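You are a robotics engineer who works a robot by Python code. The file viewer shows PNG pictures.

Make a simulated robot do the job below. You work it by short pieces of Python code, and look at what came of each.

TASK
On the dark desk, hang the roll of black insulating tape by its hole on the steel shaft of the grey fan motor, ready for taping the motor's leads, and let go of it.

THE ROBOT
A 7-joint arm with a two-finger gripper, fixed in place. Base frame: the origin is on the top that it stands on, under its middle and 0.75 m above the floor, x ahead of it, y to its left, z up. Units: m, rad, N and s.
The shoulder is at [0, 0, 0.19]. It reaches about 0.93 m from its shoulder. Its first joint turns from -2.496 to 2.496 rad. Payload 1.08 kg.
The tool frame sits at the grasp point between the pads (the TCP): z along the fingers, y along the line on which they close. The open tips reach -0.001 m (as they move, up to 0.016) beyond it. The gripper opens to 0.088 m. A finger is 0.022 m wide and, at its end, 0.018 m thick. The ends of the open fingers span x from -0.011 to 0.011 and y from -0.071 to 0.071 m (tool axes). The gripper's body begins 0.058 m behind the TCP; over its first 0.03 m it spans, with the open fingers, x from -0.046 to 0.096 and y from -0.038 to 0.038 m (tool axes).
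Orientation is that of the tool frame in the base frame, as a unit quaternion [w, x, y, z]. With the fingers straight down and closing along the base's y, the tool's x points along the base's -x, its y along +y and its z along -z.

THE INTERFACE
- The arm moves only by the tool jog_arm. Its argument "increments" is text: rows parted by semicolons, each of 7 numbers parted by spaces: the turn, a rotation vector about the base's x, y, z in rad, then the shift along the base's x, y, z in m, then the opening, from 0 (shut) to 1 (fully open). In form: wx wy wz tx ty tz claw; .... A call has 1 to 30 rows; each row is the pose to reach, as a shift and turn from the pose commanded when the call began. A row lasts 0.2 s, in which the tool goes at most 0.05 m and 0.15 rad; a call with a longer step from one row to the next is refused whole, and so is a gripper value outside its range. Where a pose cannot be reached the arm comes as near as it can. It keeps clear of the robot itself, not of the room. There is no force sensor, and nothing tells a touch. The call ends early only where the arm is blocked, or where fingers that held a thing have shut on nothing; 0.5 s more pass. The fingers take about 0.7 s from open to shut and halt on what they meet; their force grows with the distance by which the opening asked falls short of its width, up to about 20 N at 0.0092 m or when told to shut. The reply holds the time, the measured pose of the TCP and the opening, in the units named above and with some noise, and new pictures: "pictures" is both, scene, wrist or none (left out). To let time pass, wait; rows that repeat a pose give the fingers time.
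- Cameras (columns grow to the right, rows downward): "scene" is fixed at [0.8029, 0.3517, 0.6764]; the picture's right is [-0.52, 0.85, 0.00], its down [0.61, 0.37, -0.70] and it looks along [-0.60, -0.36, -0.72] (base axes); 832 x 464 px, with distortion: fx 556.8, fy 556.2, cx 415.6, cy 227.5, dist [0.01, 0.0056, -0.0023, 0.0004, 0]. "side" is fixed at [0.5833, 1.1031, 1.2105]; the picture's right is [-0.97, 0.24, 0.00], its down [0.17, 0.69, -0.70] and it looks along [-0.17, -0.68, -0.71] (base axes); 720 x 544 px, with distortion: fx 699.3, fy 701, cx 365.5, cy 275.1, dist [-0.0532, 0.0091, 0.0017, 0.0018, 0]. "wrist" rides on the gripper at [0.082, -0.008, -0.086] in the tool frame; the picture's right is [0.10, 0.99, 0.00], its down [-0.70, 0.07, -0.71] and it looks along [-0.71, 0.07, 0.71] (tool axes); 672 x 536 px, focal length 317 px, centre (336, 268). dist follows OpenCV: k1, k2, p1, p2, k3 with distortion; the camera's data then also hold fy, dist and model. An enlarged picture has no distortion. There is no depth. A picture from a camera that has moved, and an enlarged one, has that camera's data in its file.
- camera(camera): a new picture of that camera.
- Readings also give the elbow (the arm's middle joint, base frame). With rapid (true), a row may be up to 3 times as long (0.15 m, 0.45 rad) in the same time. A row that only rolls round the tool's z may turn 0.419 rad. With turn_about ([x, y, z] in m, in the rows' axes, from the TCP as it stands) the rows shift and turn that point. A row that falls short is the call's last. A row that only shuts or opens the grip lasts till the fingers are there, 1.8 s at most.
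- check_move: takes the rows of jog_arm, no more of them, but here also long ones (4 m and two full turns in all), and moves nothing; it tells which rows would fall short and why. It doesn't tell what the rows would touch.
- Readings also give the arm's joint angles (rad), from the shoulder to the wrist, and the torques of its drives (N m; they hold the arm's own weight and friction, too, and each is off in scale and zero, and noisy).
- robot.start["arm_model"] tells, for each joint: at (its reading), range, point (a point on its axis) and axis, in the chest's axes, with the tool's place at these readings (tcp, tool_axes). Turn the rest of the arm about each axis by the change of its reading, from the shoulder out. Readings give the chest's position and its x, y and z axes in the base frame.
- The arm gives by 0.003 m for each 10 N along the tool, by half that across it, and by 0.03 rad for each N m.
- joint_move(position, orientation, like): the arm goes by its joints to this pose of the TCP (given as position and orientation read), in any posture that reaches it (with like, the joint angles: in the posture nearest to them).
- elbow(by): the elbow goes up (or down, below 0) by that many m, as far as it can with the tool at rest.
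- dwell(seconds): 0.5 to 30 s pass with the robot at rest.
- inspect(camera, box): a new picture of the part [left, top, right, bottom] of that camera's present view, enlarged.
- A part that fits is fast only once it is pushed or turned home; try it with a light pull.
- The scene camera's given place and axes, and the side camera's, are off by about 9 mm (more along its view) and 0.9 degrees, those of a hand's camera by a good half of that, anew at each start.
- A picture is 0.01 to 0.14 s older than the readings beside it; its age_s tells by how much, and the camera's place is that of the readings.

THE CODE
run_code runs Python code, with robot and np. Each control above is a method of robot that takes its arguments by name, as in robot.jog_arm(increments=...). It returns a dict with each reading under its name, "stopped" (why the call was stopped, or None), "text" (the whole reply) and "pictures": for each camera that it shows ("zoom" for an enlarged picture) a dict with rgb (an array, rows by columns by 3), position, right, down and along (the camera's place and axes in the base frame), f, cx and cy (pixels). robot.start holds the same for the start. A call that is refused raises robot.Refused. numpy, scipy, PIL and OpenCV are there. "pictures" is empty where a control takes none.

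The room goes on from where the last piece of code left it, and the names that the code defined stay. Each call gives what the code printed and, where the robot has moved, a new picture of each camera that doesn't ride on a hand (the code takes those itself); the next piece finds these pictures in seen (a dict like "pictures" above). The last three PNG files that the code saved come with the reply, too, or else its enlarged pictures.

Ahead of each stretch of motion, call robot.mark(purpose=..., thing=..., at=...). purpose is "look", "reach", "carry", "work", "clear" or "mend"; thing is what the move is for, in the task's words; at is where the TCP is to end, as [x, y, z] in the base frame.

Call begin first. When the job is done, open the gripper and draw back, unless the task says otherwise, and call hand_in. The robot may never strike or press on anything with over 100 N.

Request:
begin()

```text
The code runs in /workdir/runs/start0.
t: 0.0
position: [0.2732, 0.3299, 0.2097]
orientation: [0.001, 0.0, 1.0, 0.0]
opening: 0.088
joint angles: [-0.805, 0.202, -0.08, 0.393, 0.162, 0.321, 0.806]
joint torques: [-0.65, -8.66, 0.33, -2.5, 0.07, 0.23, -0.03]
elbow: [0.1742, 0.2299, 0.5435]
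chest position: [0.0003, -0.0001, 0.2744]
chest axes: [[1.0, -0.0004, 0.0], [0.0004, 1.0, 0.0], [0.0, 0.0, 1.0]]
at 0 s; pictures: scene, side
```

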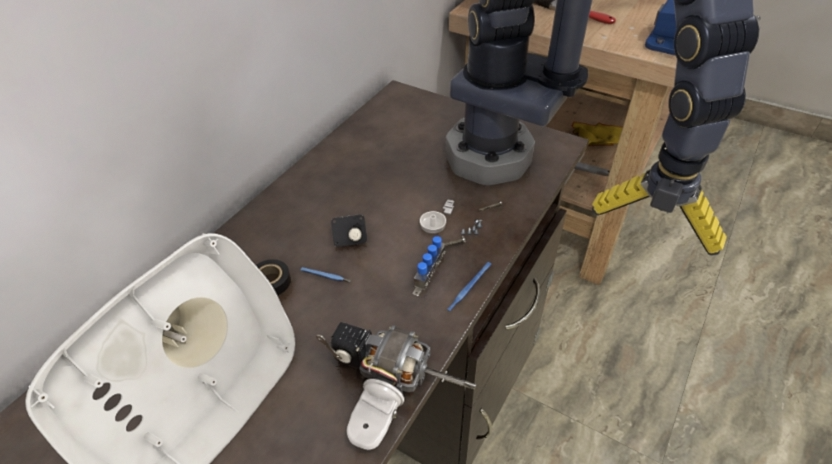

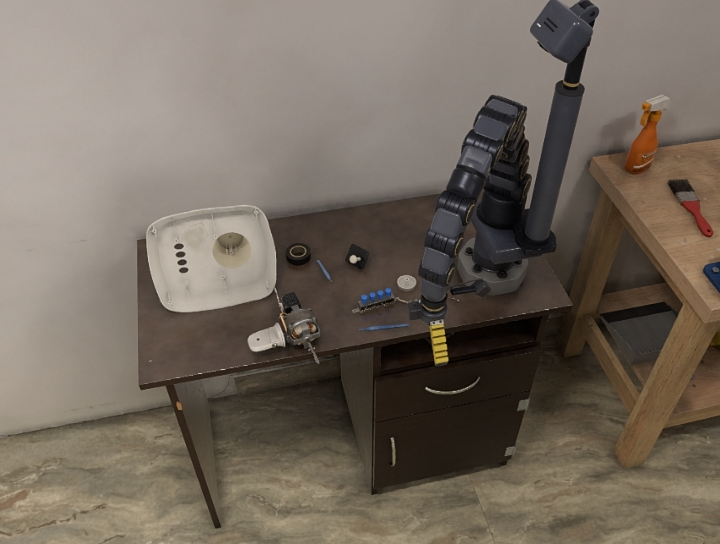

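```python
print(robot.start.keys())
print(robot.start['arm_model'])
for k,v in robot.start['pictures'].items():
    print(k,{a:b for a,b in v.items() if a!='rgb'})
from PIL import Image
def sv(p,n):
    Image.fromarray(np.array(p['rgb']).astype(np.uint8)).save(n)
r=robot.inspect(camera='scene',box=[230,235,330,315]); zt1=r['pictures']['zoom']; sv(zt1,'a.png')
print({a:b for a,b in zt1.items() if a!='rgb'}, zt1['rgb'].shape)
r=robot.inspect(camera='scene',box=[310,300,500,460]); zm1=r['pictures']['zoom']; sv(zm1,'b.png')
r=robot.inspect(camera='side',box=[240,220,380,380]); zs1=r['pictures']['zoom']; sv(zs1,'c.png')
```

```text
dict_keys(['stopped', 'text', 't', 'position', 'orientation', 'opening', 'joint angles', 'joint torques', 'elbow', 'chest position', 'chest axes', 'pictures', 'arm_model'])
{'at': [-0.80495, 0.20316, -0.08098, 0.392, 0.16162, 0.32132, 0.80582], 'range': [[-2.46091, 2.46091], [-0.41888, 0.64577], [-0.62832, 0.62832], [-0.29671, 0.64577], [-2.86234, 2.86234], [-0.68068, 0.68068], [-3.00197, 3.00197]], 'point': [[0.0, 0.0, -0.085], [0.0232, 0.0241, 0.1064], [0.0644, 0.0735, 0.1982], [0.175, 0.2279, 0.2705], [0.2069, 0.2611, 0.2385], [0.2729, 0.3299, 0.1098], [0.2729, 0.3299, 0.0498]], 'axis': [[0.0, 0.0, -1.0], [-2.1625, 2.0793, 0.0], [1.1364, 1.1819, -1.1453], [-3.1017, 2.4698, -0.5289], [0.5689, 0.5923, -0.5705], [-2.1637, 2.0781, -0.0002], [-0.0002, -0.0003, -1.0]], 'slides': [False, False, False, False, False, False, False], 'tcp': [0.2729, 0.3298, -0.0651], 'tool_axes': [[-1.0, 0.0003, 0.0002], [0.0003, 1.0, -0.0003], [-0.0002, -0.0003, -1.0]]}
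scene {'position': array([0.8029, 0.3517, 0.6764]), 'right': array([-0.5188,  0.8549,  0.    ]), 'down': array([ 0.6121,  0.3715, -0.6981]), 'along': array([-0.5968, -0.3622, -0.716 ]), 'f': 556.8, 'cx': 415.6, 'cy': 227.5, 'fy': 556.2, 'dist': array([ 0.01  ,  0.0056, -0.0023,  0.0004,  0.    ]), 'model': 'radial', 'age_s': 0.023}
wrist {'position': array([0.1919, 0.3229, 0.2946]), 'right': array([-0.1014,  0.9949, -0.0013]), 'down': array([0.7007, 0.0723, 0.7097]), 'along': array([ 0.7062,  0.071 , -0.7044]), 'f': 317.0, 'cx': 336.0, 'cy': 268.0, 'age_s': 0.013}
side {'position': array([0.5833, 1.1031, 1.2105]), 'right': array([-0.9715,  0.2368,  0.    ]), 'down': array([ 0.1682,  0.69  , -0.704 ]), 'along': array([-0.1667, -0.684 , -0.7102]), 'f': 699.3, 'cx': 365.5, 'cy': 275.1, 'fy': 701.0, 'dist': array([-0.0532,  0.0091,  0.0017,  0.0018,  0.    ]), 'model': 'radial', 'age_s': 0.028}
{'position': array([0.8029, 0.3517, 0.6764]), 'right': array([-0.5188,  0.8549,  0.    ]), 'down': array([ 0.6121,  0.3715, -0.6981]), 'along': array([-0.5968, -0.3622, -0.716 ]), 'f': 3197.6, 'cx': 1194.5, 'cy': -43.2, 'age_s': 0.023} (461, 832, 3)
at 0 s; pictures: a.png, b.png, c.png
```

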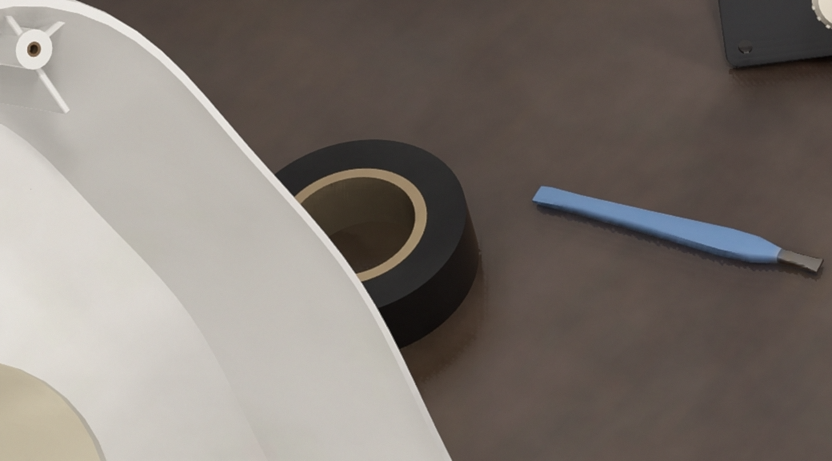

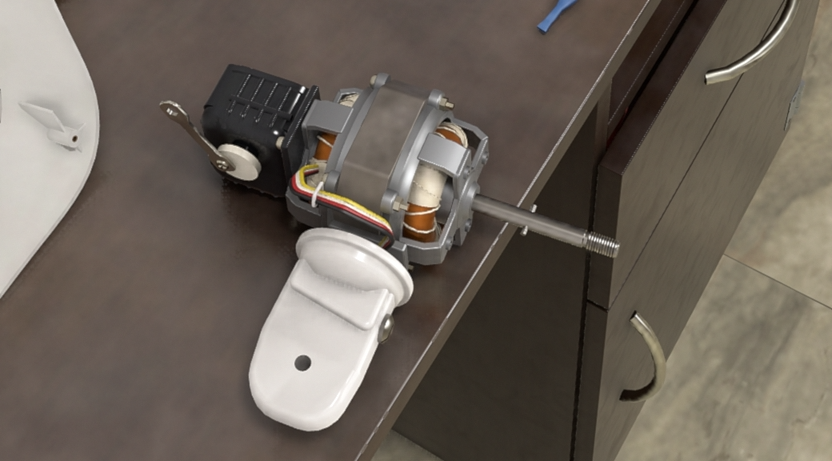

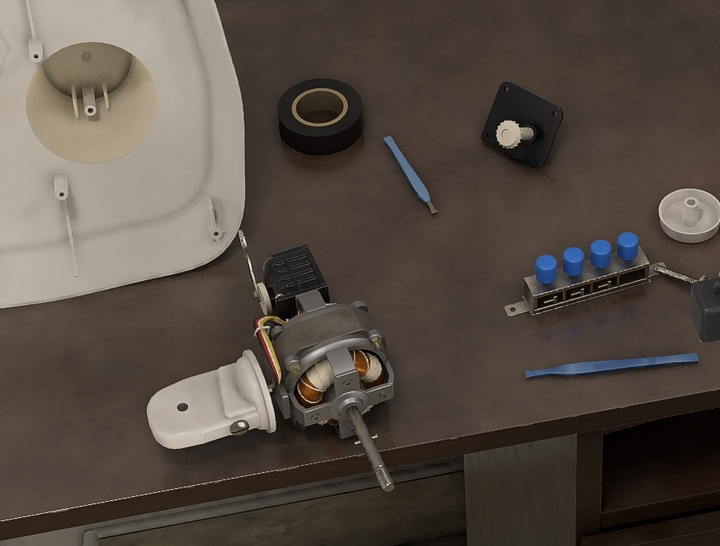

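```python
r=robot.inspect(camera='side',box=[268,230,328,280]); zt2=r['pictures']['zoom']; sv(zt2,'a.png')
r=robot.inspect(camera='side',box=[270,300,350,370]); zm2=r['pictures']['zoom']; sv(zm2,'b.png')
r=robot.camera(camera='wrist'); w0=r['pictures']['wrist']; sv(w0,'c.png')
print(r['text'])
```

```text
taken
at 0 s; pictures: a.png, b.png, c.png
```

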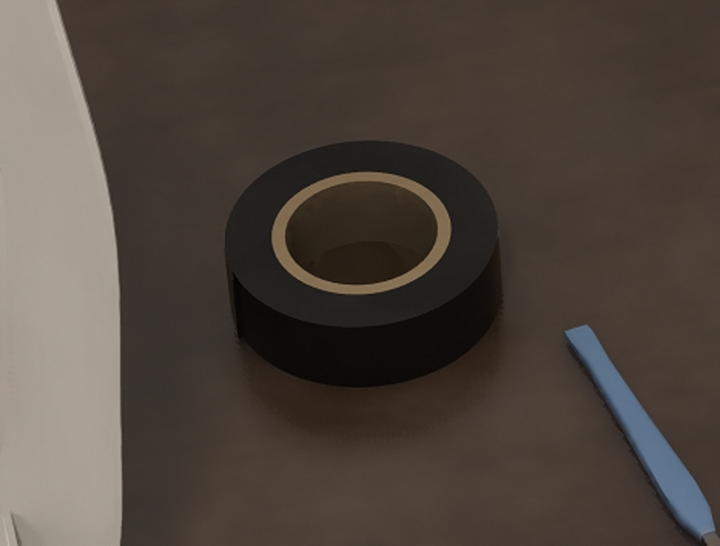

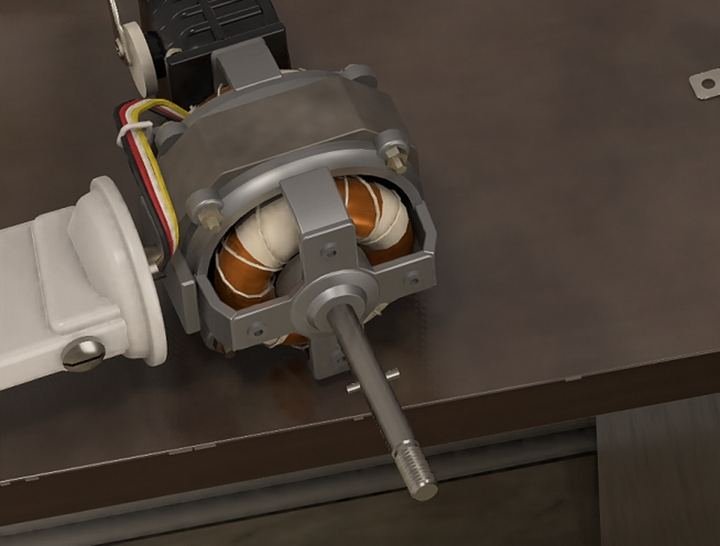

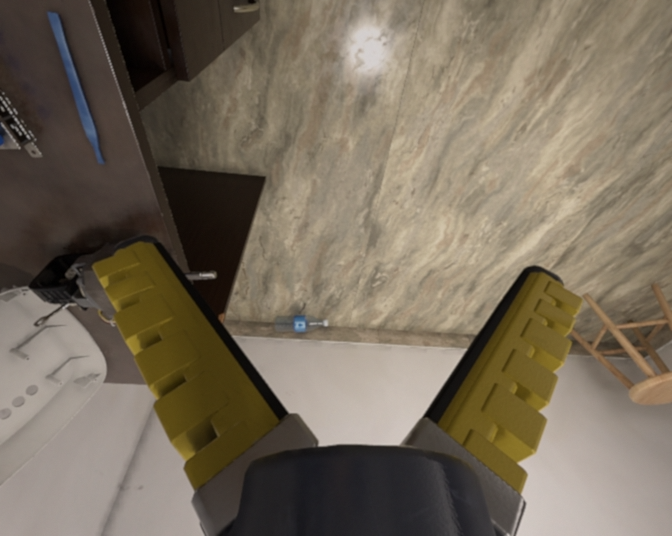

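```python
import cv2
def ray(p,u,v):
    f=p['f']; fy=p.get('fy',f)
    if 'dist' in p and p['dist'] is not None:
        K=np.array([[f,0,p['cx']],[0,fy,p['cy']],[0,0,1]])
        x,y=cv2.undistortPoints(np.array([[[u,v]]],float),K,np.array(p['dist']))[0,0]
    else:
        x=(u-p['cx'])/f; y=(v-p['cy'])/fy
    d=np.array(p['along'])+x*np.array(p['right'])+y*np.array(p['down'])
    return np.array(p['position'],float), d/np.linalg.norm(d)
def onz(p,u,v,z):
    o,d=ray(p,u,v); return o+d*(z-o[2])/d[2]
def tri(*rs):
    A=np.zeros((3,3));b=np.zeros(3)
    for o,d in rs:
        M=np.eye(3)-np.outer(d,d);A+=M;b+=M@o
    x=np.linalg.solve(A,b)
    return x,[round(float(np.linalg.norm((np.eye(3)-np.outer(d,d))@(x-o))),4) for o,d in rs]
def proj(p,X):
    X=np.atleast_2d(X)-np.array(p['position'])
    x=X@np.array(p['right']);y=X@np.array(p['down']);z=X@np.array(p['along'])
    x=x/z;y=y/z
    if 'dist' in p:
        k1,k2,p1,p2,k3=p['dist'];r2=x*x+y*y;s=1+k1*r2+k2*r2*r2+k3*r2**3
        x,y=x*s+2*p1*x*y+p2*(r2+2*x*x),y*s+p1*(r2+2*y*y)+2*p2*x*y
    return np.stack([p['cx']+p['f']*x,p['cy']+p.get('fy',p['f'])*y],1)
np.set_printoptions(precision=4,suppress=True)
print('tape top',tri(ray(zt1,359,225),ray(zt2,361.5,233)))
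print('shaft tip',tri(ray(zm1,617,248),ray(zm2,425,491)))
print('shaft tip w',tri(ray(zm1,617,248),ray(zm2,425,491),ray(w0,216,275)))
print('shaft root',tri(ray(zm1,475,202),ray(zm2,340,315)))
print('pin a',tri(ray(zm1,524,233),ray(zm2,348,389)))
print('pin b',tri(ray(zm1,535,206),ray(zm2,398,372)))
print('screwdriver tip',tri(ray(zt1,820,265),ray(zs1,435,213)))
print('screwdriver end',tri(ray(zt1,537,195),ray(zs1,387,138)))
print('hole in white',tri(ray(zm1,302,363),ray(zs1,182,407)))
for z in [0.019]:
  for uv in [(225,245),(498,222),(272,238),(451,229),(286,237),(438,229),(361,140),(361,326)]:
    print(uv,onz(zt2,*uv,z))
print(onz(zt2,361,387,0))
```

```text
tape top (array([ 0.4587, -0.1127,  0.0498]), [0.0151, 0.0151])
shaft tip (array([0.4771, 0.2363, 0.0705]), [0.0102, 0.0102])
shaft tip w (array([0.4682, 0.222 , 0.0484]), [0.0169, 0.0093, 0.009])
shaft root (array([0.4884, 0.1739, 0.0702]), [0.0112, 0.0112])
pin a (array([0.4909, 0.1994, 0.0711]), [0.0109, 0.0109])
pin b (array([0.477 , 0.1969, 0.0706]), [0.0112, 0.0112])
screwdriver tip (array([ 0.3979, -0.0117,  0.0318]), [0.0136, 0.0136])
screwdriver end (array([ 0.4153, -0.0935,  0.0285]), [0.0145, 0.0145])
hole in white (array([0.5896, 0.1566, 0.0839]), [0.011, 0.011])
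(225, 245) [ 0.4775 -0.1682  0.019 ]
(498, 222) [ 0.4159 -0.1611  0.019 ]
(272, 238) [ 0.4667 -0.168   0.019 ]
(451, 229) [ 0.4267 -0.1613  0.019 ]
(286, 237) [ 0.4636 -0.1676  0.019 ]
(438, 229) [ 0.4296 -0.162   0.019 ]
(361, 140) [ 0.4415 -0.1956  0.019 ]
(361, 326) [ 0.452  -0.1348  0.019 ]
[ 0.4533 -0.135   0.    ]
at 0 s; pictures: none, as the robot has not moved
```

```python
r=robot.inspect(camera='scene',box=[430,100,550,195]); zb1=r['pictures']['zoom']; sv(zb1,'a.png')
r=robot.inspect(camera='side',box=[445,225,545,305]); zb2=r['pictures']['zoom']; sv(zb2,'b.png')
r=robot.inspect(camera='scene',box=[580,140,750,265]); zg1=r['pictures']['zoom']; sv(zg1,'c.png')
print(proj(zb1,[[0,0,0],[0,0,0.04]]),proj(zb2,[[0,0,0],[0,0,.04]]))
T=np.array([0.2732,0.3299,0.2097])
print(proj(zg1,[T,T+[0,.044,0],T-[0,.044,0],T+[0,.071,0],T-[0,.071,0],T+[0,0,.058],T+[0,0,.115]]))
```

```text
[[342.383  246.6815]
 [350.1234 165.6202]] [[326.4541 322.9284]
 [340.8241 242.7868]]
[[298.9707 301.0626]
 [438.939  352.7717]
 [165.6203 251.7984]
 [528.321  385.7924]
 [ 86.8686 222.7049]
 [352.7433 164.9897]
 [413.1452  12.141 ]]
at 0 s; pictures: a.png, b.png, c.png
```

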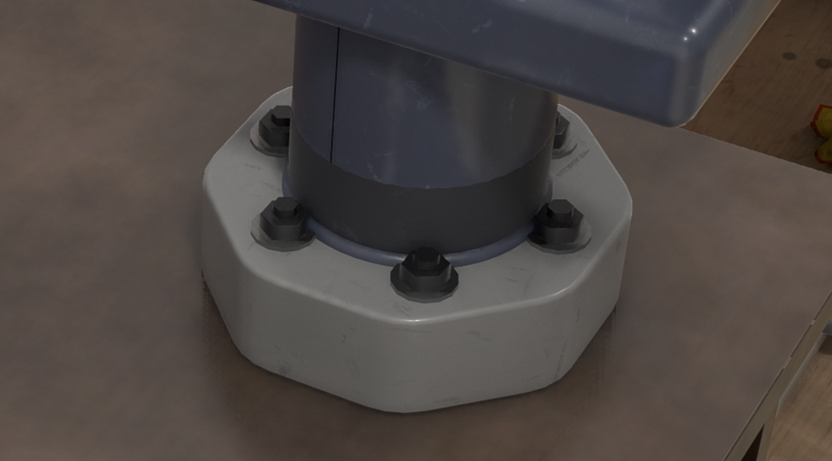

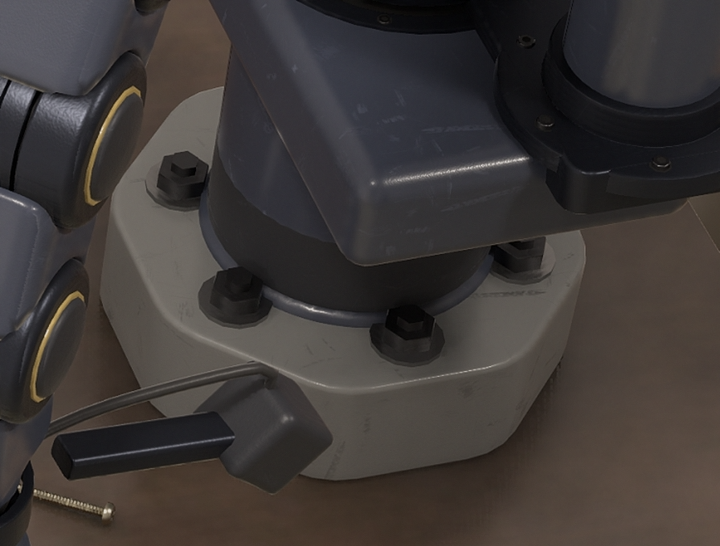

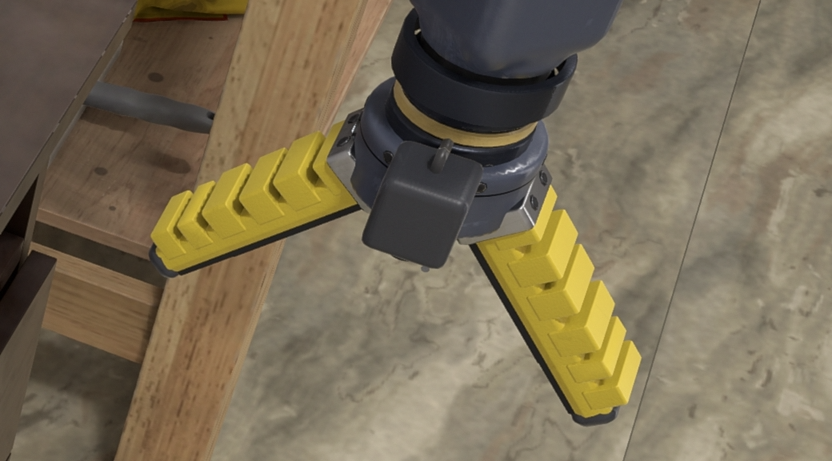

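```python
r=robot.inspect(camera='side',box=[395,275,505,375]); zg2=r['pictures']['zoom']; sv(zg2,'a.png')
print(proj(zg2,[T,T+[0,.044,0],T-[0,.044,0],T+[0,.071,0],T-[0,.071,0],T+[0,0,.058],T+[0,0,.115]]))
r=robot.inspect(camera='wrist',box=[0,0,220,180]); zw1=r['pictures']['zoom']; sv(zw1,'b.png')
r=robot.inspect(camera='wrist',box=[140,220,270,330]); zw2=r['pictures']['zoom']; sv(zw2,'c.png')
```

```text
[[247.3108 352.7653]
 [287.2264 453.1538]
 [209.2134 256.9495]
 [312.6772 517.1631]
 [186.6828 200.2845]
 [258.8337 239.5381]
 [270.9224 120.7502]]
at 0 s; pictures: a.png, b.png, c.png
```

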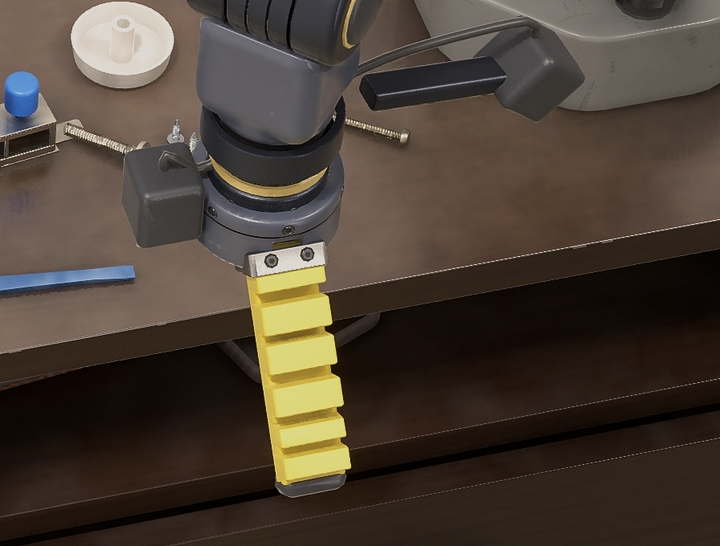

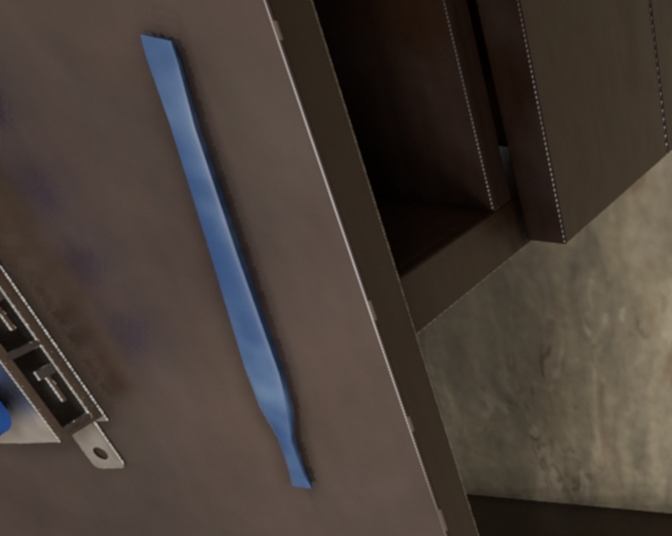

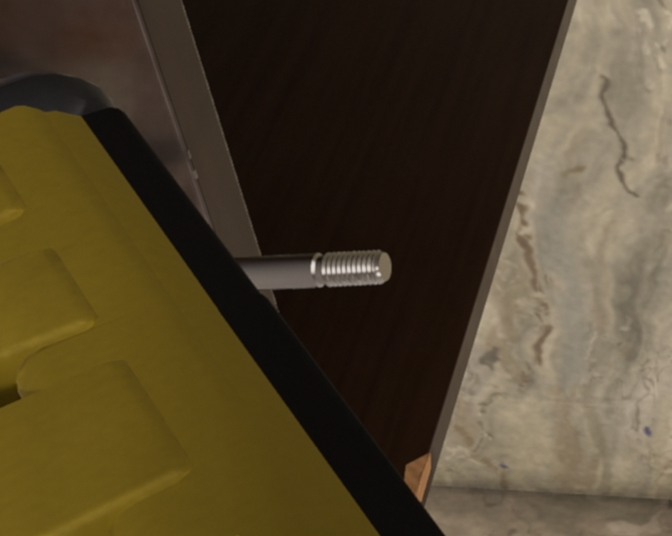

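```python
r=robot.inspect(camera='scene',box=[380,190,520,320]); zc1=r['pictures']['zoom']; sv(zc1,'a.png')
r=robot.inspect(camera='side',box=[335,240,435,340]); zc2=r['pictures']['zoom']; sv(zc2,'b.png')
r=robot.inspect(camera='scene',box=[400,340,500,410]); zm3=r['pictures']['zoom']; sv(zm3,'c.png')
```

```text
at 0 s; pictures: a.png, b.png, c.png
```

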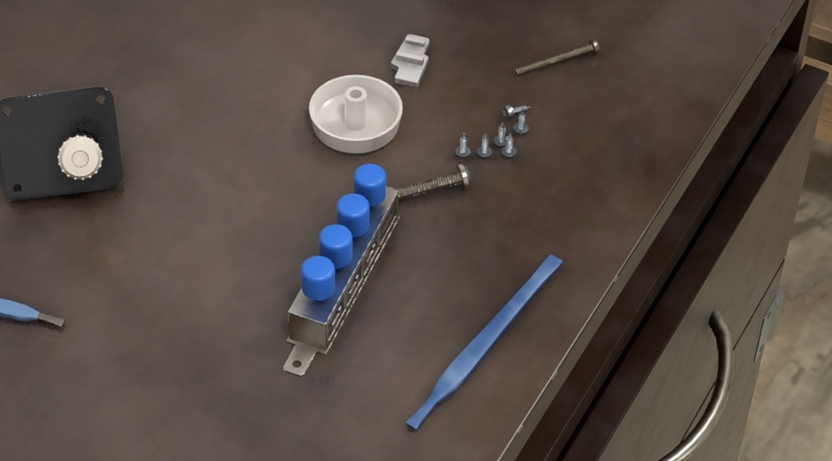

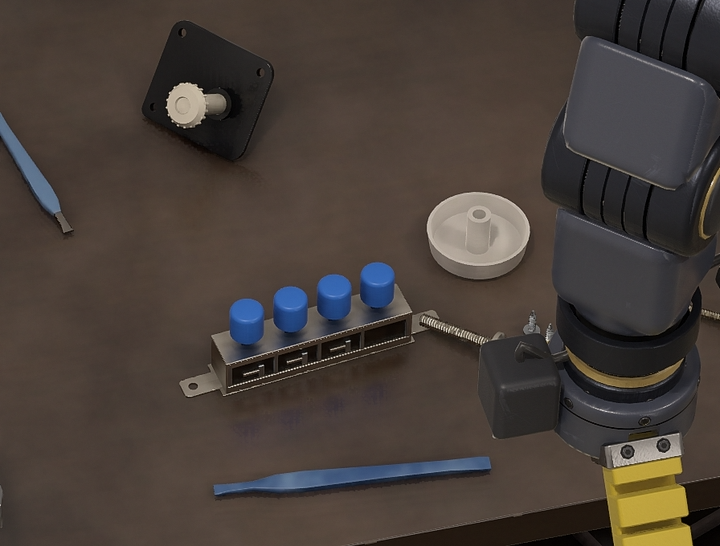

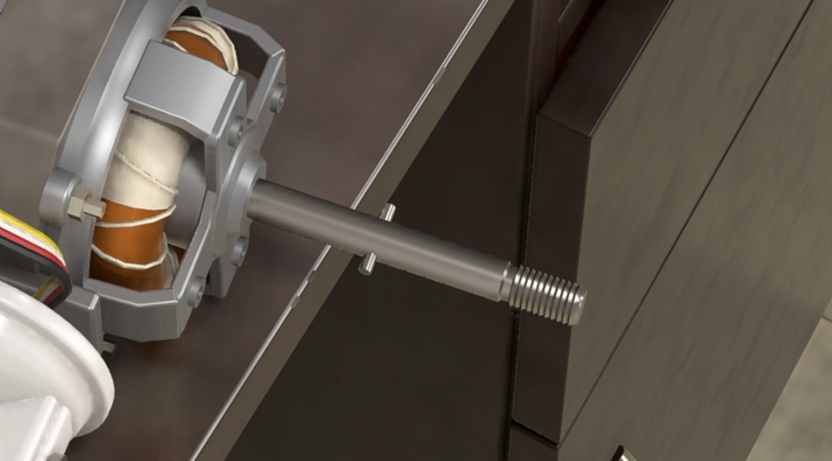

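```python
r=robot.inspect(camera='scene',box=[10,220,320,464]); zf1=r['pictures']['zoom']; sv(zf1,'a.png')
r=robot.inspect(camera='side',box=[130,190,320,325]); zf2=r['pictures']['zoom']; sv(zf2,'b.png')
r=robot.inspect(camera='side',box=[350,280,590,460]); zd2=r['pictures']['zoom']; sv(zd2,'c.png')
```

```text
at 0 s; pictures: a.png, b.png, c.png
```

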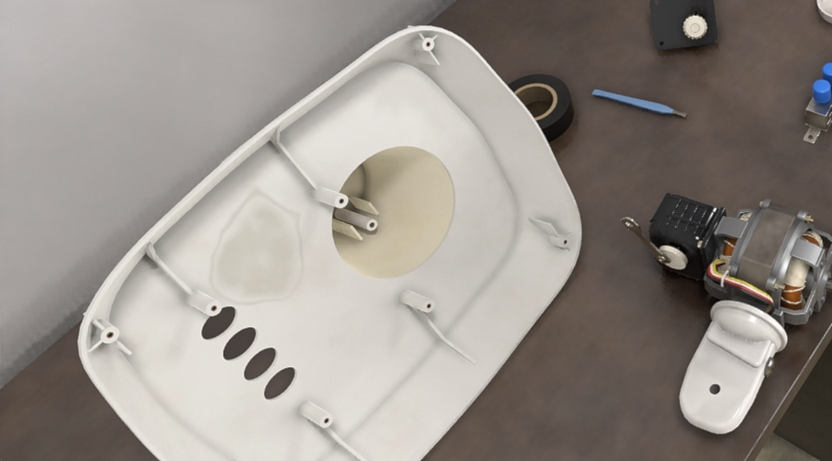

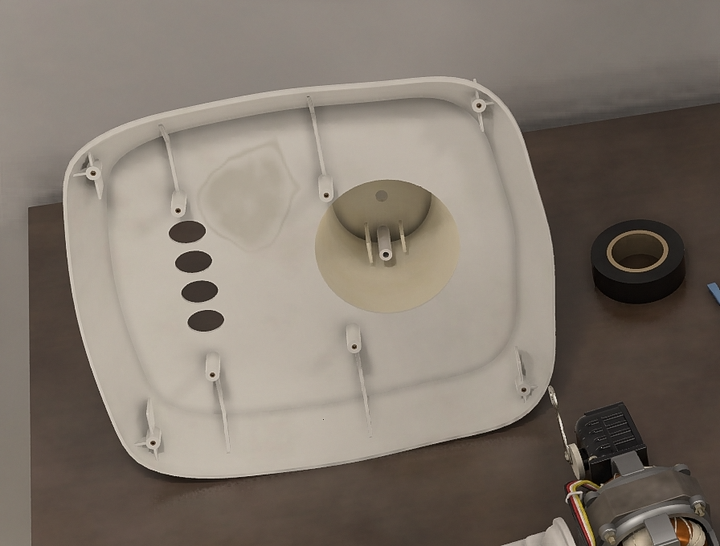

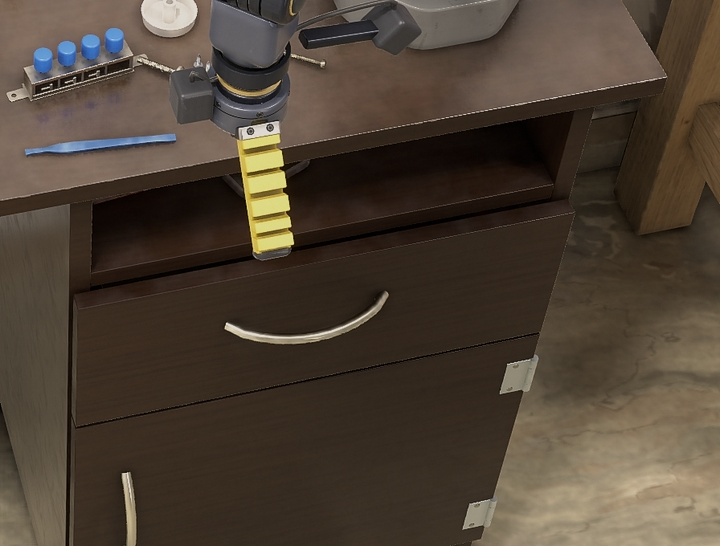

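```python
from scipy.optimize import least_squares
from scipy.spatial.transform import Rotation as Rot
S0=robot.start['pictures']['scene']; D0=robot.start['pictures']['side']
def q2R(q): return Rot.from_quat([q[1],q[2],q[3],q[0]]).as_matrix()
def R2q(R):
    q=Rot.from_matrix(R).as_quat(); return [q[3],q[0],q[1],q[2]]
def kind(p):
    P=np.array(p['position'])
    if np.allclose(P,S0['position'],atol=1e-3): return 0
    if np.allclose(P,D0['position'],atol=1e-3): return 1
    return 2
def corr(p,c):
    k=kind(p); v=c[6*k:6*k+6]
    A=np.stack([p['right'],p['down'],p['along']],1)
    B=A@Rot.from_rotvec(v[3:]).as_matrix()
    q=dict(p); q['position']=np.array(p['position'])+A@v[:3]
    q['right'],q['down'],q['along']=B.T
    return q
pts={
 'tape':([(zt1,359,225),(zt2,361.5,233)],None),
 'tip':([(zm3,581,306),(zm2,426,492),(zw2,385,266)],None),
 'root':([(zm3,254,198),(zm2,340,315)],None),
 'pina':([(zm3,365,271),(zm2,348,389)],None),
 'pinb':([(zm3,391,207),(zm2,398,372)],None),
 'sdtip':([(zt1,820,265),(zc2,68,232)],0.002),
 'sdend':([(zt1,537,195),(zt2,576,329)],0.003),
 'whole':([(zm1,302,363),(zs1,182,407)],None),
 'brk':([(zc1,297,364),(zc2,193,386),(zw1,100,453)],0.001),
 'sp1':([(zc1,411,427),(zc2,214,489),(zw1,301,487)],0.002),
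 'sp2':([(zc1,557,258),(zc2,490,463),(zw1,156,37)],0.003),
 'knob':([(zc1,356,93),(zc2,479,213)],None),
 'gear':([(zc1,80,158),(zc2,183,105)],None),
 'f1':([(zt1,34,49),(zf2,479,105)],None),
 'f2':([(zf1,109,334),(zf2,92,173)],None),
 'f3':([(zf1,214,308),(zf2,178,210)],None),
 'f4':([(zf1,341,201),(zf2,326,195)],None),
 'f5':([(zf1,372,225),(zf2,386,254)],None),
 'f6':([(zf1,429,305),(zf2,354,347)],None),
 'f7':([(zf1,327,421),(zf2,212,375)],None),
 'f8':([(zf1,565,241),(zf2,524,390)],None),
 'drw':([(zm3,590,137),(zd2,76,308),(zw1,565,242)],None),
 'drw2':([(zc1,828,71),(zd2,574,212)],None),
 'dcor':([(S0,588,140),(zd2,667,76)],0.0),
 'scr':([(zc1,596,46),(zg2,405,137)],0.003),
}
bolts=[(zb1,281,112,-90),(zb1,285,205,-30),(zb1,426,254,30),(zb1,561,207,90),(zb2,183,160,-30),(zb2,238,275,30),(zb2,408,314,90)]
T0=np.array([0.273,0.3299,0.2095])
extra=[]
def solve(verbose=True):
    names=list(pts)
    X0=np.array([tri(*[ray(*o) for o in pts[n][0]])[0] for n in names])
    def pr(p,c,X,u,v,s=0.0007):
        return (proj(corr(p,c),X)[0]-[u,v])/p['f']/(s*(2 if kind(p)==2 else 1))
    def res(x,lab=False):
        c=x[:18]; rb,hb,th,fy,fz=x[18:23]; X=x[23:].reshape(-1,3); R=[];L=[]
        for k,s in enumerate([1,1,.55]):
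            R.append(c[6*k:6*k+6]/(np.array([.007,.007,.012,.012,.012,.012])*s));L.append('cam%d'%k)
        for n,Xi in zip(names,X):
            for p,u,v in pts[n][0]: R.append(pr(p,c,Xi,u,v));L.append(n)
            if pts[n][1] is not None: R.append([(Xi[2]-pts[n][1])/.001]);L.append(n+'z')
        for p,u,v,a in bolts:
            a=np.radians(a)+th; R.append(pr(p,c,[rb*np.cos(a),rb*np.sin(a),hb],u,v));L.append('bolt')
        for p,u,v,s in [(zg1,160,265,-1),(zg1,597,419,1),(zg2,311,490,1),(w0,143,238,-1),(w0,543,269,1)]:
            R.append(pr(p,c,T0+[0,s*fy,fz],u,v,.002 if kind(p)<2 else .01));L.append('fing')
        R.append([fz/.003]);L.append('fz')
        if lab: return list(zip(L,R))
        return np.concatenate(R)
    x0=np.concatenate([np.zeros(18),[.06,.05,0,.06,0],X0.ravel()])
    s=least_squares(res,x0,loss='soft_l1',x_scale=.01)
    if verbose:
        print(s.x[:18].reshape(3,6),s.x[18:23],s.cost)
        for l,r in res(s.x,True):
            if np.abs(r).max()>1.5: print('res',l,r)
        for n,X in zip(names,s.x[23:].reshape(-1,3)): print(n,X)
    return s.x[:18],dict(zip(names,s.x[23:].reshape(-1,3)))
C,P=solve()
```

```text
[[-0.013  -0.0118 -0.0008  0.0033 -0.0139  0.016 ]
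 [-0.0012  0.003  -0.0125 -0.0008 -0.0011 -0.004 ]
 [-0.0048 -0.0006  0.0073  0.0094  0.002   0.003 ]] [ 0.0603  0.0593 -0.0217  0.069  -0.003 ] 13.582400311732734
res cam0 [-1.8549 -1.6843 -0.0663  0.2731 -1.1619  1.3309]
res fing [0.1814 1.6407]
res fing [-2.0021  0.4009]
tape [ 0.4528 -0.1558  0.0218]
tip [0.47   0.2078 0.0361]
root [0.4814 0.1409 0.0349]
pina [0.4842 0.1677 0.0351]
pinb [0.4697 0.1655 0.0358]
sdtip [ 0.3893 -0.0505  0.002 ]
sdend [ 0.4091 -0.1338  0.0028]
whole [0.5864 0.1192 0.0423]
brk [0.3563 0.051  0.0012]
sp1 [0.3611 0.11   0.0023]
sp2 [0.246  0.1231 0.0028]
knob [ 0.216  -0.0001  0.0226]
gear [ 0.3305 -0.079   0.0398]
f1 [ 0.5439 -0.1168  0.198 ]
f2 [ 0.7717 -0.1143  0.1935]
f3 [ 0.7294 -0.1103  0.1578]
f4 [ 0.6423 -0.1077  0.1542]
f5 [ 0.6149 -0.1561  0.0541]
f6 [ 0.6419 -0.0692  0.0622]
f7 [ 0.7295 -0.0685  0.0581]
f8 [ 0.5433 -0.046   0.0233]
drw [ 0.3272  0.1496 -0.1561]
drw2 [-0.1019  0.1501 -0.1554]
dcor [-0.1503  0.1491 -0.0003]
scr [0.1099 0.078  0.0036]
at 0 s; pictures: none, as the robot has not moved
```

```python
cc=lambda p:corr(p,C)
def onplane(p,u,v,X,n):
    o,d=ray(p,u,v); n=np.array(n,float); return o+d*((np.array(X)-o)@n)/(d@n)
print('desk back',onz(cc(S0),393,81,0),onz(cc(zf2),29,207,0))
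print('desk front',onz(cc(zm3),485,0,0),onz(cc(zm3),192,458,0),onz(cc(zm2),0,484,0),onz(cc(zm2),718,352,0))
n=np.cross(P['f2']-P['f1'],P['f8']-P['f1']);n/=np.linalg.norm(n);print(n)
for uv in [(440,77),(490,90),(520,130),(540,190),(553,260),(555,340),(548,395),(520,422)]:
    print('rim side',onplane(cc(zf2),*uv,P['f1'],n))
for uv in [(420,27),(465,40),(510,88),(545,140),(575,205),(580,245),(565,285)]:
    print('rim scene',onplane(cc(zf1),*uv,P['f1'],n))
for uv in [(358,207),(175,274),(472,245),(578,420)]:
    print('finger',onplane(cc(zg1),*uv,T0+[.011,0,0],[1,0,0])-T0)
for uv in [(225,245),(498,222),(286,237),(438,229),(361,140),(361,326)]:
    print(uv,onz(cc(zt2),*uv,0.02))
print(onz(cc(zt2),361,387,0))
s=P['tip']-P['root'];print(np.linalg.norm(s));s/=np.linalg.norm(s);print(s)
am=robot.start['arm_model']; CH=np.array([0,0,0.2746])
def fk(q,allp=False):
    R=np.eye(3);t=np.zeros(3);ps=[]
    for i in range(7):
        p=np.array(am['point'][i]);ps.append(R@p+t+CH)
        Ri=Rot.from_rotvec(np.array(am['axis'][i])*(q[i]-am['at'][i])).as_matrix()
        t=R@(p-Ri@p)+t;R=R@Ri
    pos=R@np.array(am['tcp'])+t+CH; Rt=R@np.array(am['tool_axes']).T
    return (pos,Rt,ps) if allp else (pos,Rt)
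rg=np.array(am['range']);gain=np.linalg.norm(am['axis'],axis=1)
def ik(pos,Rt,q0):
    q0=np.clip(q0,rg[:,0]+1e-4,rg[:,1]-1e-4)
    def f(q):
        p,R=fk(q);return np.concatenate([(p-pos)*10,Rot.from_matrix(R@Rt.T).as_rotvec()*3,(q-q0)*gain*.01])
    r=least_squares(f,q0,bounds=(rg[:,0],rg[:,1]));return r.x,np.linalg.norm(r.fun[:6])
Rd=np.diag([-1.,1,-1])
Rz=lambda a:Rot.from_rotvec([0,0,np.radians(a)]).as_matrix()
sh=np.array([s[0],s[1],0]);sh/=np.linalg.norm(sh); ex=np.cross(sh,[0,0,1])
q0=np.array(am['at'])
qp,e=ik(np.array([.453,-.156,.015]),Rz(-15)@Rd,q0);print('pick',qp,e)
for roll in [-90,-60,-30,0,30,60,90]:
    Rh=Rot.from_rotvec(sh*np.radians(roll)).as_matrix()@np.stack([-ex,[0,0,-1],-sh],1)
    for d in [-.03,.03,.06]:
        q,e=ik(P['tip']+sh*d,Rh,np.array([-.65,.3,0,.3,.8,.5,0]))
        print(roll,d,Rh[:,0],q,round(e,4))
```

```text
desk back [-0.1472 -0.3163  0.    ] [ 0.8499 -0.3197  0.    ]
desk front [0.3966 0.1493 0.    ] [0.5202 0.149  0.    ] [0.5815 0.1503 0.    ] [0.376  0.1507 0.    ]
[-0.0027  0.9268  0.3756]
rim side [ 0.5639 -0.1247  0.2176]
rim side [ 0.5359 -0.12    0.206 ]
rim side [ 0.5218 -0.1096  0.1803]
rim side [ 0.5153 -0.0947  0.1433]
rim side [ 0.5137 -0.0772  0.1001]
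rim side [ 0.5198 -0.0572  0.0509]
rim side [ 0.5293 -0.0435  0.0172]
rim side [ 0.5492 -0.0378  0.0031]
rim scene [ 0.5419 -0.1215  0.2097]
rim scene [ 0.5215 -0.1112  0.1842]
rim scene [ 0.5135 -0.0927  0.1383]
rim scene [ 0.513  -0.0738  0.0917]
rim scene [ 0.5213 -0.0517  0.0374]
rim scene [ 0.5355 -0.0411  0.0113]
rim scene [ 0.5624 -0.0358 -0.0016]
finger [ 0.011  -0.0165  0.0547]
finger [ 0.011  -0.0618  0.0047]
finger [0.011  0.0166 0.0547]
finger [0.011  0.0634 0.0036]
(225, 245) [ 0.4834 -0.1614  0.02  ]
(498, 222) [ 0.4216 -0.1545  0.02  ]
(286, 237) [ 0.4694 -0.1608  0.02  ]
(438, 229) [ 0.4353 -0.1554  0.02  ]
(361, 140) [ 0.4474 -0.189   0.02  ]
(361, 326) [ 0.4577 -0.128   0.02  ]
[ 0.4589 -0.1291  0.    ]
0.06786584649050477
[-0.1684  0.9856  0.0165]
pick [ 0.2717  0.4337  0.0587  0.2123 -0.0373  0.3298 -0.1025] 0.00014723835542591128
-90 -0.03 [ 0.  0. -1.] [-0.651   0.5862 -0.0815  0.0768 -1.2457  0.6555  2.1713] 1.0598
-90 0.03 [ 0.  0. -1.] [-0.7451  0.5766 -0.0807  0.0744 -1.1996  0.6726  2.1657] 1.2961
-90 0.06 [ 0.  0. -1.] [-0.7889  0.5716 -0.0802  0.0734 -1.1789  0.6798  2.1634] 1.4289
-60 -0.03 [-0.4929 -0.0842 -0.866 ] [-0.651   0.5862 -0.0815  0.0769 -1.2457  0.6555  1.6477] 1.0598
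-60 0.03 [-0.4929 -0.0842 -0.866 ] [-0.7451  0.5767 -0.0807  0.0744 -1.1996  0.6726  1.6422] 1.2962
-60 0.06 [-0.4929 -0.0842 -0.866 ] [-0.7889  0.5717 -0.0802  0.0733 -1.1789  0.6798  1.6397] 1.429
-30 -0.03 [-0.8537 -0.1458 -0.5   ] [-0.6511  0.5862 -0.0815  0.0769 -1.2456  0.6555  1.1242] 1.0597
-30 0.03 [-0.8537 -0.1458 -0.5   ] [-0.7451  0.5767 -0.0807  0.0744 -1.1995  0.6727  1.1186] 1.296
-30 0.06 [-0.8537 -0.1458 -0.5   ] [-0.7889  0.5717 -0.0802  0.0734 -1.1788  0.6798  1.1162] 1.4288
0 -0.03 [-0.9857 -0.1684  0.    ] [-0.6511  0.5862 -0.0815  0.0769 -1.2456  0.6555  0.6006] 1.0594
0 0.03 [-0.9857 -0.1684  0.    ] [-0.7452  0.5767 -0.0807  0.0744 -1.1995  0.6727  0.5951] 1.2958
0 0.06 [-0.9857 -0.1684  0.    ] [-0.789   0.5717 -0.0802  0.0733 -1.1788  0.6798  0.5926] 1.4286
30 -0.03 [-0.8537 -0.1458  0.5   ] [-0.6511  0.5862 -0.0815  0.0769 -1.2456  0.6555  0.0771] 1.0591
30 0.03 [-0.8537 -0.1458  0.5   ] [-0.7452  0.5767 -0.0807  0.0744 -1.1995  0.6727  0.0715] 1.2955
30 0.06 [-0.8537 -0.1458  0.5   ] [-0.789   0.5717 -0.0802  0.0734 -1.1788  0.6798  0.069 ] 1.4283
60 -0.03 [-0.4929 -0.0842  0.866 ] [-0.6511  0.5862 -0.0815  0.0769 -1.2456  0.6555 -0.4465] 1.0589
60 0.03 [-0.4929 -0.0842  0.866 ] [-0.7452  0.5767 -0.0807  0.0744 -1.1995  0.6727 -0.4521] 1.2952
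60 0.06 [-0.4929 -0.0842  0.866 ] [-0.789   0.5717 -0.0802  0.0734 -1.1788  0.6798 -0.4546] 1.428
90 -0.03 [0. 0. 1.] [-0.6511  0.5862 -0.0815  0.0769 -1.2456  0.6555 -0.9702] 1.0587
90 0.03 [0. 0. 1.] [-0.7452  0.5766 -0.0807  0.0744 -1.1995  0.6727 -0.9757] 1.295
90 0.06 [0. 0. 1.] [-0.789   0.5716 -0.0802  0.0734 -1.1788  0.6798 -0.9782] 1.4278
at 0 s; pictures: none, as the robot has not moved
```

```python
cur_p=np.array([0.2729,0.3298,0.2095]); cur_R=Rd.copy()
def row(p,R,claw):
    w=Rot.from_matrix(R@cur_R.T).as_rotvec(); t=np.array(p)-cur_p
    return ' '.join('%.5f'%x for x in [*w,*t,claw])
def chk(L):
    try: return robot.check_move(increments='; '.join(row(*l) for l in L))
    except robot.Refused as e: return {'text':'REF '+str(e)}
Rv=lambda ax,a:Rot.from_rotvec(np.array(ax,float)/np.linalg.norm(ax)*np.radians(a)).as_matrix()
Rh0=np.stack([-ex,[0,0,-1],-sh],1)
for al in [0,15,30,45,60]:
    R=Rv(ex,al)@Rh0
    for d in [-.03,.03]:
        r=chk([(P['tip']+sh*d,R,1)])
        print(al,d,R[:,2],r['text'])
print(r.keys())
```

```text
0 -0.03 [ 0.1684 -0.9857  0.    ] would fall short: row 1 (row 1: joint 6 at its end (1 is at the shoulder); short by 0.074 m and 0.367 rad; no clear posture reaches the last pose from here; it does with the tool turned by [0.524, 0.087, 0.0] rad about the base axes)
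0 0.03 [ 0.1684 -0.9857  0.    ] would fall short: row 1 (row 1: joint 6 at its end (1 is at the shoulder); short by 0.098 m and 0.576 rad; no clear posture reaches the last pose from here; it does with the tool turned by [0.367, 0.07, 0.367] rad about the base axes)
15 -0.03 [ 0.1627 -0.9521 -0.2588] would fall short: row 1 (row 1: joint 2, 6 at its end (1 is at the shoulder); short by 0.032 m and 0.14 rad; no clear posture reaches the last pose from here; it does with the tool turned by [0.262, 0.052, 0.0] rad about the base axes)
15 0.03 [ 0.1627 -0.9521 -0.2588] would fall short: row 1 (row 1: joint 6 at its end (1 is at the shoulder); short by 0.069 m and 0.332 rad; no clear posture reaches the last pose from here; it does with the tool turned by [0.524, 0.087, 0.0] rad about the base axes)
30 -0.03 [ 0.1458 -0.8537 -0.5   ] every row is in reach
30 0.03 [ 0.1458 -0.8537 -0.5   ] would fall short: row 1 (row 1: joint 2, 6 at its end (1 is at the shoulder); short by 0.029 m and 0.122 rad; no clear posture reaches the last pose from here; it does with the tool turned by [0.262, 0.052, 0.0] rad about the base axes)
45 -0.03 [ 0.1191 -0.697  -0.7071] every row is in reach
45 0.03 [ 0.1191 -0.697  -0.7071] every row is in reach
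60 -0.03 [ 0.0842 -0.4929 -0.866 ] every row is in reach
60 0.03 [ 0.0842 -0.4929 -0.866 ] every row is in reach
dict_keys(['stopped', 'text', 'every row is in reach', 'pictures'])
at 0 s; pictures: scene, side
```

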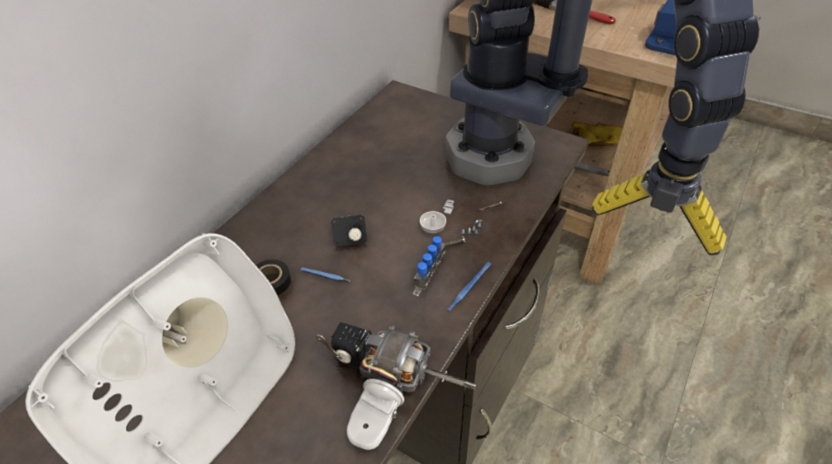

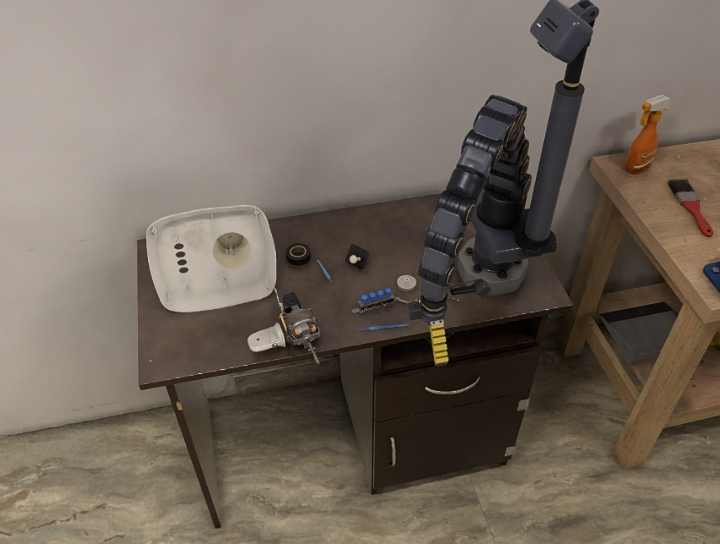

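```python
Z=np.array([0,0,1.])
def Rgrip(a,u,al=45):
    al=np.radians(al); z=-a*np.cos(al)-u*np.sin(al); x=a*np.sin(al)-u*np.cos(al)
    return np.stack([x,np.cross(z,x),z],1)
tape=np.array([0.4526,-0.1575,0.02])
for az in [-10,0,10,20]:
    u=-np.array([np.cos(np.radians(az)),np.sin(np.radians(az)),0])
    Rp=Rgrip(Z,u)
    for h in [0,.08]:
        q,e=ik(tape+u*.004+Z*h,Rp,np.array([.33,.3,0,.4,0,-.1,2.6]));print('pick',az,h,q,round(e,4),fk(q,True)[2][3])
for ph in [0,30,45,60,75,90]:
    u=Z*np.cos(np.radians(ph))-ex*np.sin(np.radians(ph))
    R=Rgrip(sh,u)
    for d in [-.025,.045]:
        q,e=ik(P['tip']+sh*d,R,np.array([-.65,.4,0,.3,-1.2,.4,2.2]))
        print(ph,d,q,round(e,4),np.degrees(Rot.from_matrix(R@Rgrip(Z,-np.array([.985,.174,0])).T).magnitude()).round())
```

```text
pick -10 0 [-0.0072  0.3917  0.4553  0.3718 -0.613  -0.1111  3.002 ] 0.141 [ 0.2769 -0.127   0.3601]
pick -10 0.08 [ 0.26    0.3279  0.219   0.4432 -0.3792 -0.1267  3.002 ] 0.0001 [ 0.2887 -0.1463  0.434 ]
pick 0 0 [ 0.0347  0.3818  0.4562  0.3913 -0.8119 -0.1184  3.002 ] 0.2982 [ 0.2716 -0.1387  0.3672]
pick 0 0.08 [ 0.1123  0.2938  0.5156  0.4179 -0.981  -0.0484  3.002 ] 0.0018 [ 0.2413 -0.1686  0.4205]
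pick 10 0 [ 0.0925  0.3804  0.4256  0.4096 -0.9654 -0.1329  3.002 ] 0.4507 [ 0.271  -0.1483  0.3716]
pick 10 0.08 [ 0.1147  0.2728  0.5875  0.4331 -1.2573 -0.0285  3.002 ] 0.2082 [ 0.221  -0.178   0.4198]
pick 20 0 [ 0.1635  0.3874  0.3608  0.424  -1.0714 -0.1562  3.002 ] 0.5969 [ 0.2761 -0.1542  0.3725]
pick 20 0.08 [ 0.1739  0.2819  0.5219  0.4572 -1.3256 -0.0547  3.002 ] 0.4241 [ 0.2274 -0.1837  0.4273]
0 -0.025 [-0.559   0.5322 -0.0601  0.0485 -0.6773  0.5643  2.0951] 0.3702 120.0
0 0.045 [-0.67    0.5246 -0.0581  0.0469 -0.6348  0.5789  2.1623] 0.6263 120.0
30 -0.025 [-0.6203  0.5524 -0.066   0.0665 -0.9234  0.4834  2.6083] 0.0029 104.0
30 0.045 [-0.7282  0.547  -0.0695  0.0569 -0.8833  0.5077  2.6335] 0.2784 104.0
45 -0.025 [-0.8993  0.5416  0.0974  0.1295 -1.1434  0.4103  3.002 ] 0.0001 98.0
45 0.045 [-0.7566  0.5637 -0.0759  0.0653 -1.0559  0.4856  2.919 ] 0.1985 98.0
60 -0.025 [-0.8158  0.6458  0.017  -0.0169 -1.2365  0.4579  3.002 ] 0.0024 94.0
60 0.045 [-0.8386  0.6229 -0.0381 -0.0065 -1.2154  0.4896  3.002 ] 0.2617 94.0
75 -0.025 [-1.0058  0.6458  0.1351 -0.0398 -1.2101  0.446   3.002 ] 0.5692 91.0
75 0.045 [-0.9452  0.6458  0.0234 -0.053  -1.2724  0.4867  3.002 ] 0.6232 91.0
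90 -0.025 [-0.9617  0.6458  0.1116 -0.0704 -1.2756  0.4559  3.002 ] 1.1477 90.0
90 0.045 [-0.9725  0.6458  0.04   -0.0771 -1.333   0.4895  3.002 ] 1.1624 90.0
at 0 s; pictures: none, as the robot has not moved
```

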